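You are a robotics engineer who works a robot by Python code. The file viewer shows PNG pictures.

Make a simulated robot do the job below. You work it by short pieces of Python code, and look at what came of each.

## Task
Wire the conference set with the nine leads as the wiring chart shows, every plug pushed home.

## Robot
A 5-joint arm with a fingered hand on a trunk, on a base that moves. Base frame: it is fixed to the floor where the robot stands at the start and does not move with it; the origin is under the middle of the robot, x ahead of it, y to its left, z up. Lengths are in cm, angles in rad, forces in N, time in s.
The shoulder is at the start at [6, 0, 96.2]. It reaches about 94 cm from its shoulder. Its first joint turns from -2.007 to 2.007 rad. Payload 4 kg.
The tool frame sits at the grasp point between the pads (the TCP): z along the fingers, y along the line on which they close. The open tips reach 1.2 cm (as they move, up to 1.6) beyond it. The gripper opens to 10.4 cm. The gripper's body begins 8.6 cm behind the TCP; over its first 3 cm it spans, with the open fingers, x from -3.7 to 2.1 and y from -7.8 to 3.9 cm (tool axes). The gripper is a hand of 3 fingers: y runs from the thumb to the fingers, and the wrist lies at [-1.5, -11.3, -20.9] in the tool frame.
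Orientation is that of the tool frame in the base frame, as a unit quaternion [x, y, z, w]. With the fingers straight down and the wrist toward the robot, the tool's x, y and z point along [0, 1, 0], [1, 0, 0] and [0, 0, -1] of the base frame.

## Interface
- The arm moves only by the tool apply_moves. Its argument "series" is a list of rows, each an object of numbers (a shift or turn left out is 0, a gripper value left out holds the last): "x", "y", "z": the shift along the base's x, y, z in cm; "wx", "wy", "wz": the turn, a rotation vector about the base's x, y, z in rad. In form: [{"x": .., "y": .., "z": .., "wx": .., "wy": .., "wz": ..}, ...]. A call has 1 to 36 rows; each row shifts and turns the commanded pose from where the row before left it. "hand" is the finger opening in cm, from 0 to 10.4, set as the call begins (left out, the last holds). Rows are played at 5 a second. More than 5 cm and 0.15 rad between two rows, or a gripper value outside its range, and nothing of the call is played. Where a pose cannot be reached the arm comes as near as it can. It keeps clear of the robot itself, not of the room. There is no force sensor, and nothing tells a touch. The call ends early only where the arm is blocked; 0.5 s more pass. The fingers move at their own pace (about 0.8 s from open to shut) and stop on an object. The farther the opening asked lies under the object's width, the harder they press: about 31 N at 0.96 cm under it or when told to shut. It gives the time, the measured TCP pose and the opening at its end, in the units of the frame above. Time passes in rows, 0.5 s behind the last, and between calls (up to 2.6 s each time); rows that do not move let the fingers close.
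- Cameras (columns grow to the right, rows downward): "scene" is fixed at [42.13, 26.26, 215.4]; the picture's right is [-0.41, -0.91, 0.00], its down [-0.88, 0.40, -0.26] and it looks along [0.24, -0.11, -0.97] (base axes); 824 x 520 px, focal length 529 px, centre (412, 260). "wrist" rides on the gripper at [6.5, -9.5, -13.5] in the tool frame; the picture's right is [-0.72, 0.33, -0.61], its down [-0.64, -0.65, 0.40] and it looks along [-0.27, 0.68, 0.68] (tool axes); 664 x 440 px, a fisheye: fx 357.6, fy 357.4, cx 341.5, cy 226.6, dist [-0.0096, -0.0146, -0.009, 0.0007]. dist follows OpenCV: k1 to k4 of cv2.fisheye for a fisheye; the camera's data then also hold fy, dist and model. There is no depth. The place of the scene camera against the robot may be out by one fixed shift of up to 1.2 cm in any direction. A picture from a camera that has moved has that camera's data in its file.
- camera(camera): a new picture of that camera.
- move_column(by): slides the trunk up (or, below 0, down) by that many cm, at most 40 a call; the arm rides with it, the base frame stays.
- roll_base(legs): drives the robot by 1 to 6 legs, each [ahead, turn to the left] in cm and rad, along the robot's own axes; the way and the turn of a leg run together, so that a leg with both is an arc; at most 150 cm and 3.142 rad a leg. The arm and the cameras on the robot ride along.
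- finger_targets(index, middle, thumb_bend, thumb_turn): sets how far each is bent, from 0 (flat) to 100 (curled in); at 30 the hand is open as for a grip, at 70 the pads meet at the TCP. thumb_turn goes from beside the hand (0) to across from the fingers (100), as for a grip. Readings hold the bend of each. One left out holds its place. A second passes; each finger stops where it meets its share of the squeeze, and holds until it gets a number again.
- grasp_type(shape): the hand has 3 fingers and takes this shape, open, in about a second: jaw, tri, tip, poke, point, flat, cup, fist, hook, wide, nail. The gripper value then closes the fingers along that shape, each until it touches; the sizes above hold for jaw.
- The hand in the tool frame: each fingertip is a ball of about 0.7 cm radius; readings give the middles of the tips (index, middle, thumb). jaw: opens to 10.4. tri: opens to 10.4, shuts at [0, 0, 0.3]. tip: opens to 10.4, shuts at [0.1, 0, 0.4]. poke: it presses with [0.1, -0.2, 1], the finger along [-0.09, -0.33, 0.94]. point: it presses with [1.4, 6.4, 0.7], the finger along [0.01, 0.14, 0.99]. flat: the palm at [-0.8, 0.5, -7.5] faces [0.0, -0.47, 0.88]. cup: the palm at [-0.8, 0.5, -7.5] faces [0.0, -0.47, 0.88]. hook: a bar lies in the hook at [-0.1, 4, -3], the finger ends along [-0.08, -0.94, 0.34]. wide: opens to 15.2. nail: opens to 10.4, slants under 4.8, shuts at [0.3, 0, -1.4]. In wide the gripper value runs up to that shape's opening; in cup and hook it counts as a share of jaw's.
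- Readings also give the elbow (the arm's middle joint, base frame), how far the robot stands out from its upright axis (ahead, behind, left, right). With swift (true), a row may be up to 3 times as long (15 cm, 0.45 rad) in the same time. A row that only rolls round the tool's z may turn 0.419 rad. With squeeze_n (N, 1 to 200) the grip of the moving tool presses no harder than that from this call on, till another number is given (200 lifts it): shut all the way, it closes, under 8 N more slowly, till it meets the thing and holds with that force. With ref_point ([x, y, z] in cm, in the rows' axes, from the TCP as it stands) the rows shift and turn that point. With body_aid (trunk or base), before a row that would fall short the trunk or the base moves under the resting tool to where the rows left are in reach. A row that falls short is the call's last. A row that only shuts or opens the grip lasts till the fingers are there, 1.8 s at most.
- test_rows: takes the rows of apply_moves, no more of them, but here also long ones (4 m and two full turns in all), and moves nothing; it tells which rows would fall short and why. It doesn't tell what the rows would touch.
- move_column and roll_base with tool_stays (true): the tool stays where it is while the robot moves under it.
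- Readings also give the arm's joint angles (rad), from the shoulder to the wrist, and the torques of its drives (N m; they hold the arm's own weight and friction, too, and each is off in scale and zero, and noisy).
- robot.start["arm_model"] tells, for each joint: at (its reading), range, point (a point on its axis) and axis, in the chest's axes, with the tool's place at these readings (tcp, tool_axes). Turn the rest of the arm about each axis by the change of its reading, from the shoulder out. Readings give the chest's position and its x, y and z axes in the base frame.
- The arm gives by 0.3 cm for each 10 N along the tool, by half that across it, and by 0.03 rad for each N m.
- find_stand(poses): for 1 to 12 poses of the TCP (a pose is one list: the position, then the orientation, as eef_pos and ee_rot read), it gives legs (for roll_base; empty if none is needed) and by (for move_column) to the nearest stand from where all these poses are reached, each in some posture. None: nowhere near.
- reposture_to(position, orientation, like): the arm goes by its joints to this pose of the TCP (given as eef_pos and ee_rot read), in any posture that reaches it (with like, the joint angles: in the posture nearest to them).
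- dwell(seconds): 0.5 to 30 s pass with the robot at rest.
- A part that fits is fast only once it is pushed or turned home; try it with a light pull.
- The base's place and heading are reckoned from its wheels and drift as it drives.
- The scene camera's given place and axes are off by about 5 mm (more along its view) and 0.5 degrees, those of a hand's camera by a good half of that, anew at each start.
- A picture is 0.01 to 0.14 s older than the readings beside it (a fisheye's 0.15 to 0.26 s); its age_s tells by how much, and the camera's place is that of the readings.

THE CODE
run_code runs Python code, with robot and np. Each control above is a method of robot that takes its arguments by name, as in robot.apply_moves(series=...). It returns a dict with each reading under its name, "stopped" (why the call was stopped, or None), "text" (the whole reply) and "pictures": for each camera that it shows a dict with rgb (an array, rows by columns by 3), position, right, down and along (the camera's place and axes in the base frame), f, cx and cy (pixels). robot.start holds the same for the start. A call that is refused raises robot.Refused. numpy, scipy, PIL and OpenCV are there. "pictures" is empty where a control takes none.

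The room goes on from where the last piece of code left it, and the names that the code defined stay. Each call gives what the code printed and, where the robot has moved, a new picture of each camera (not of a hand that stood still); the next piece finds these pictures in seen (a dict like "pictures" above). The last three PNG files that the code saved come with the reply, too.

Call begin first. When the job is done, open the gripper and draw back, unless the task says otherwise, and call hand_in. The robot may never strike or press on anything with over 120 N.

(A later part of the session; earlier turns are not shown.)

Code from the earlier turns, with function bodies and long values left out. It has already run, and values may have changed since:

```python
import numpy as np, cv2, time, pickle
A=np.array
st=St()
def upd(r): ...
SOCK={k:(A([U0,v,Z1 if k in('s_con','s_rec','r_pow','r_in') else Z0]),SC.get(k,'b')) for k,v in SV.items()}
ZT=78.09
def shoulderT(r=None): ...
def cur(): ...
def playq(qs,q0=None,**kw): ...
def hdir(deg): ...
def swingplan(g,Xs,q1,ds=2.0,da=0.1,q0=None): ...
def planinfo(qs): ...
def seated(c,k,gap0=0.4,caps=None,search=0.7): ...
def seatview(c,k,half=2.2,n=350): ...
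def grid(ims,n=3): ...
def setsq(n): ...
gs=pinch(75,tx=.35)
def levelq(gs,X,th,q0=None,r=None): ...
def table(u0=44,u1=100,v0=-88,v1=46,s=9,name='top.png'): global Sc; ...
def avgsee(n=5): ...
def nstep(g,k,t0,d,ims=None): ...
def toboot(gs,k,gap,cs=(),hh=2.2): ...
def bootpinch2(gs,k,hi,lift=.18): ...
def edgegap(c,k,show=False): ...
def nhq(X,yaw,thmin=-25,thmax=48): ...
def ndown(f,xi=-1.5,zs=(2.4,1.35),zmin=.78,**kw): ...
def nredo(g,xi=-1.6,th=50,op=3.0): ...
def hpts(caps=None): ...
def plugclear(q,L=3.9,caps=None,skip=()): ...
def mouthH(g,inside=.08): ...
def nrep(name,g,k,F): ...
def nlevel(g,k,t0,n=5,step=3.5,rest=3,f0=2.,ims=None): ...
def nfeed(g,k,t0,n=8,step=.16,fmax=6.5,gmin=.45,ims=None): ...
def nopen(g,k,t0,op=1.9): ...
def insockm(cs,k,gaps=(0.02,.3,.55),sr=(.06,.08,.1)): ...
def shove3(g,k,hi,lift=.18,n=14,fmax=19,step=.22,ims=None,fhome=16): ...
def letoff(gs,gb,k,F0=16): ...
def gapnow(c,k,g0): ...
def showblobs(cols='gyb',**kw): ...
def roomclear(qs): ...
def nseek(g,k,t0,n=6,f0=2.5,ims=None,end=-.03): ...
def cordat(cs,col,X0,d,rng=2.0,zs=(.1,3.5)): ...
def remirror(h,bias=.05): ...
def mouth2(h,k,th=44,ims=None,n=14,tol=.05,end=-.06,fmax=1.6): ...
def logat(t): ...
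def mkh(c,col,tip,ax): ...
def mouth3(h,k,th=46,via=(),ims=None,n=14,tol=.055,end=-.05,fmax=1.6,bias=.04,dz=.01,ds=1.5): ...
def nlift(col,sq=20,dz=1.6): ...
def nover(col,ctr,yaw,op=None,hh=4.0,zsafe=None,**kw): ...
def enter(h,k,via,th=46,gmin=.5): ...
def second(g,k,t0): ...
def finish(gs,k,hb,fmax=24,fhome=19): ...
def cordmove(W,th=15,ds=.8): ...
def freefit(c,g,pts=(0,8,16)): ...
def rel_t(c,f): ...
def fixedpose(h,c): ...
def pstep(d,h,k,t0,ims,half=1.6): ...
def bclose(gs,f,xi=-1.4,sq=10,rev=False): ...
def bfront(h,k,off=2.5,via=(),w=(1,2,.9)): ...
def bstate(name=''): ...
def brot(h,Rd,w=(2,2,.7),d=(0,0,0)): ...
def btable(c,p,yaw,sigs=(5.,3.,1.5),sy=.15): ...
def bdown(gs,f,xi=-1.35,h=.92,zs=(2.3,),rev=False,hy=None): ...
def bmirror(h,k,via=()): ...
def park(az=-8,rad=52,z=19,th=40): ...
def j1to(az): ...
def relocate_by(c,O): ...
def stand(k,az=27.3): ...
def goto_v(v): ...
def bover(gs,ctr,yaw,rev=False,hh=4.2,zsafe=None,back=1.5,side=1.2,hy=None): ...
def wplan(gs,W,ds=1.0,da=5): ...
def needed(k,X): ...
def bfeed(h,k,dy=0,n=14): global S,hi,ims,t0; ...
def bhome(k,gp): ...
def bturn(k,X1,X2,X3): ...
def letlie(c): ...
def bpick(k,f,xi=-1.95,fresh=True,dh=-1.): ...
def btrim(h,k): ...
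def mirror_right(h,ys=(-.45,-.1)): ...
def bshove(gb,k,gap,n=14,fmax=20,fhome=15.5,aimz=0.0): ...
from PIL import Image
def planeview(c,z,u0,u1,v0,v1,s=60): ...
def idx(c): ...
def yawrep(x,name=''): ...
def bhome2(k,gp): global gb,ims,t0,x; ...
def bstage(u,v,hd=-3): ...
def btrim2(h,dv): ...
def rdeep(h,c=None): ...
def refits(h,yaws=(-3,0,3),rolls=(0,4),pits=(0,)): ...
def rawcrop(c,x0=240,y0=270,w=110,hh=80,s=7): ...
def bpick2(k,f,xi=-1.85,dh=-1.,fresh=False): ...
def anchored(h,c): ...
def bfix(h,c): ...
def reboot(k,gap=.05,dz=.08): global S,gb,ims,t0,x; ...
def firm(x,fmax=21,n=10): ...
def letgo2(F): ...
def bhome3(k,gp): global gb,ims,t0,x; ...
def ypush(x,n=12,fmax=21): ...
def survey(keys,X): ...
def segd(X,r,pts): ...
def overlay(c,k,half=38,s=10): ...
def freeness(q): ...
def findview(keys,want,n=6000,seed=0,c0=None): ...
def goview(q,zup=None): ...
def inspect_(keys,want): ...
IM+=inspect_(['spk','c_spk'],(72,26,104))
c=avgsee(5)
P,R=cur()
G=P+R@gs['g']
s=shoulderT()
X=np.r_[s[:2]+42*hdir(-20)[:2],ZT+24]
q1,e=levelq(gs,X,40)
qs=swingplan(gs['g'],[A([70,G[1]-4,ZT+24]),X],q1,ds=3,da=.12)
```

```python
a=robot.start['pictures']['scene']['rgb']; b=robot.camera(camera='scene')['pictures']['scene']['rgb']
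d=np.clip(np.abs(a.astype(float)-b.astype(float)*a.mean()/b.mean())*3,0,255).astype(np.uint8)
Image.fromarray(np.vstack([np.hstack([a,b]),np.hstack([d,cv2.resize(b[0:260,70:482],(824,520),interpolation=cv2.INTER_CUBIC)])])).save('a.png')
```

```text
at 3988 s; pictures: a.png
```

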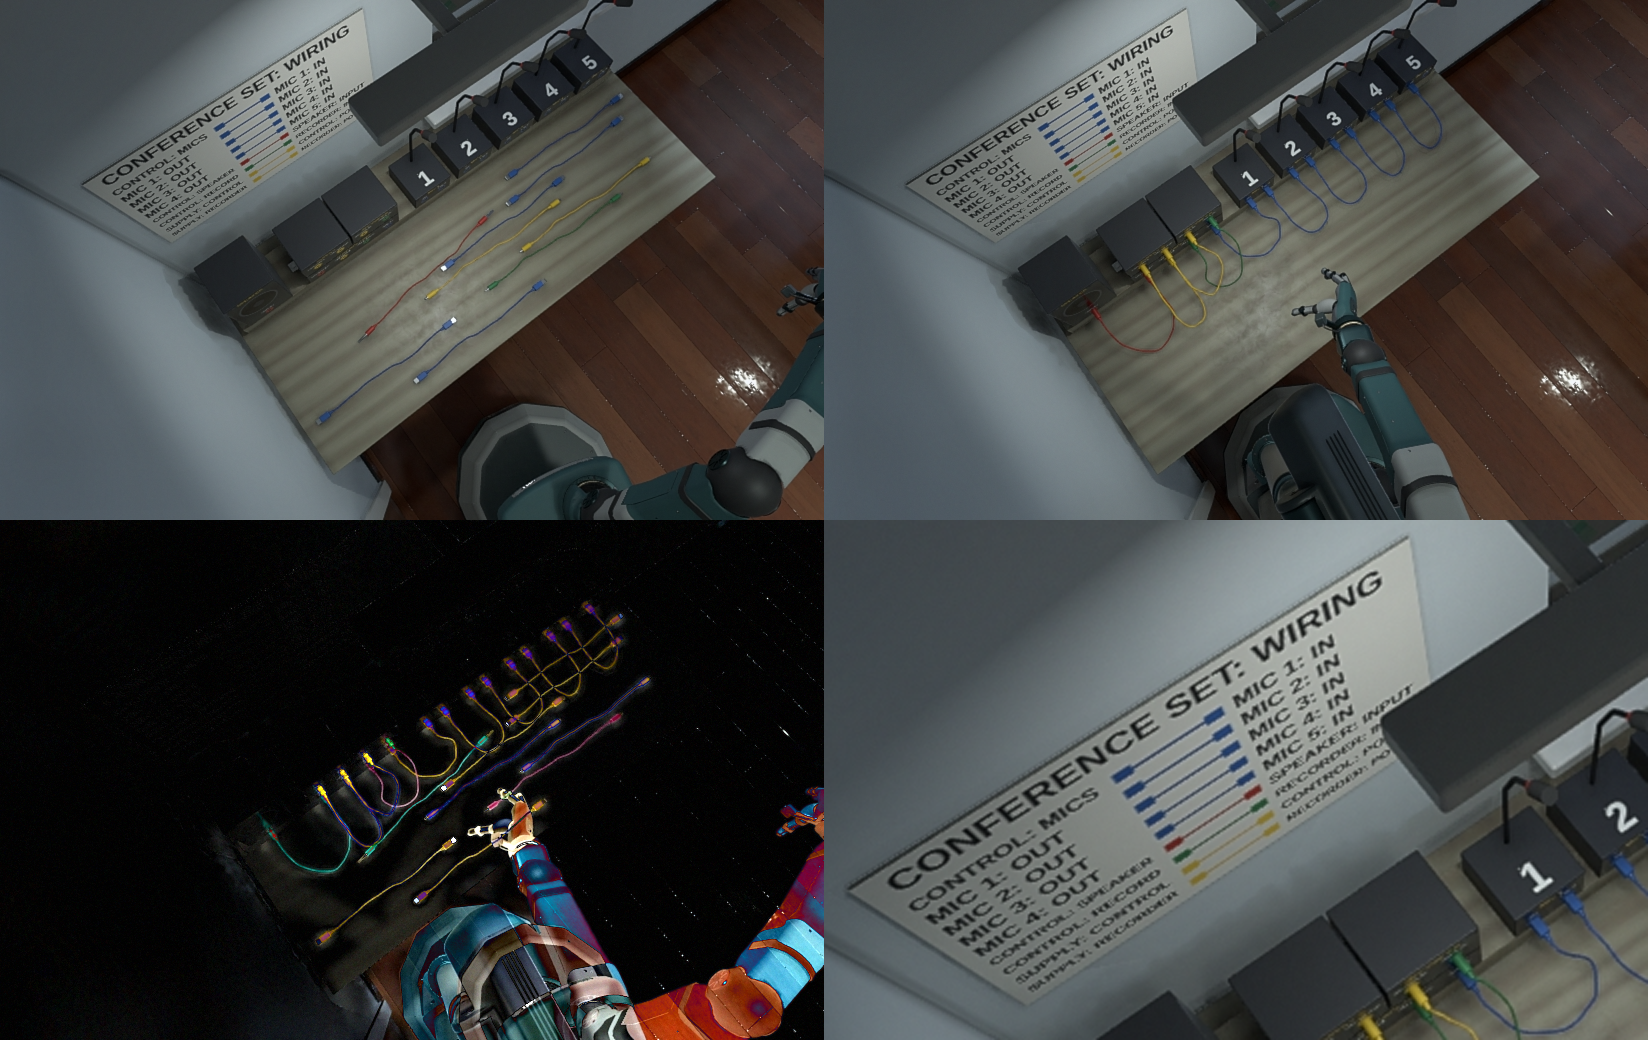

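Request:
hand_in()

```text
Handed in.
```

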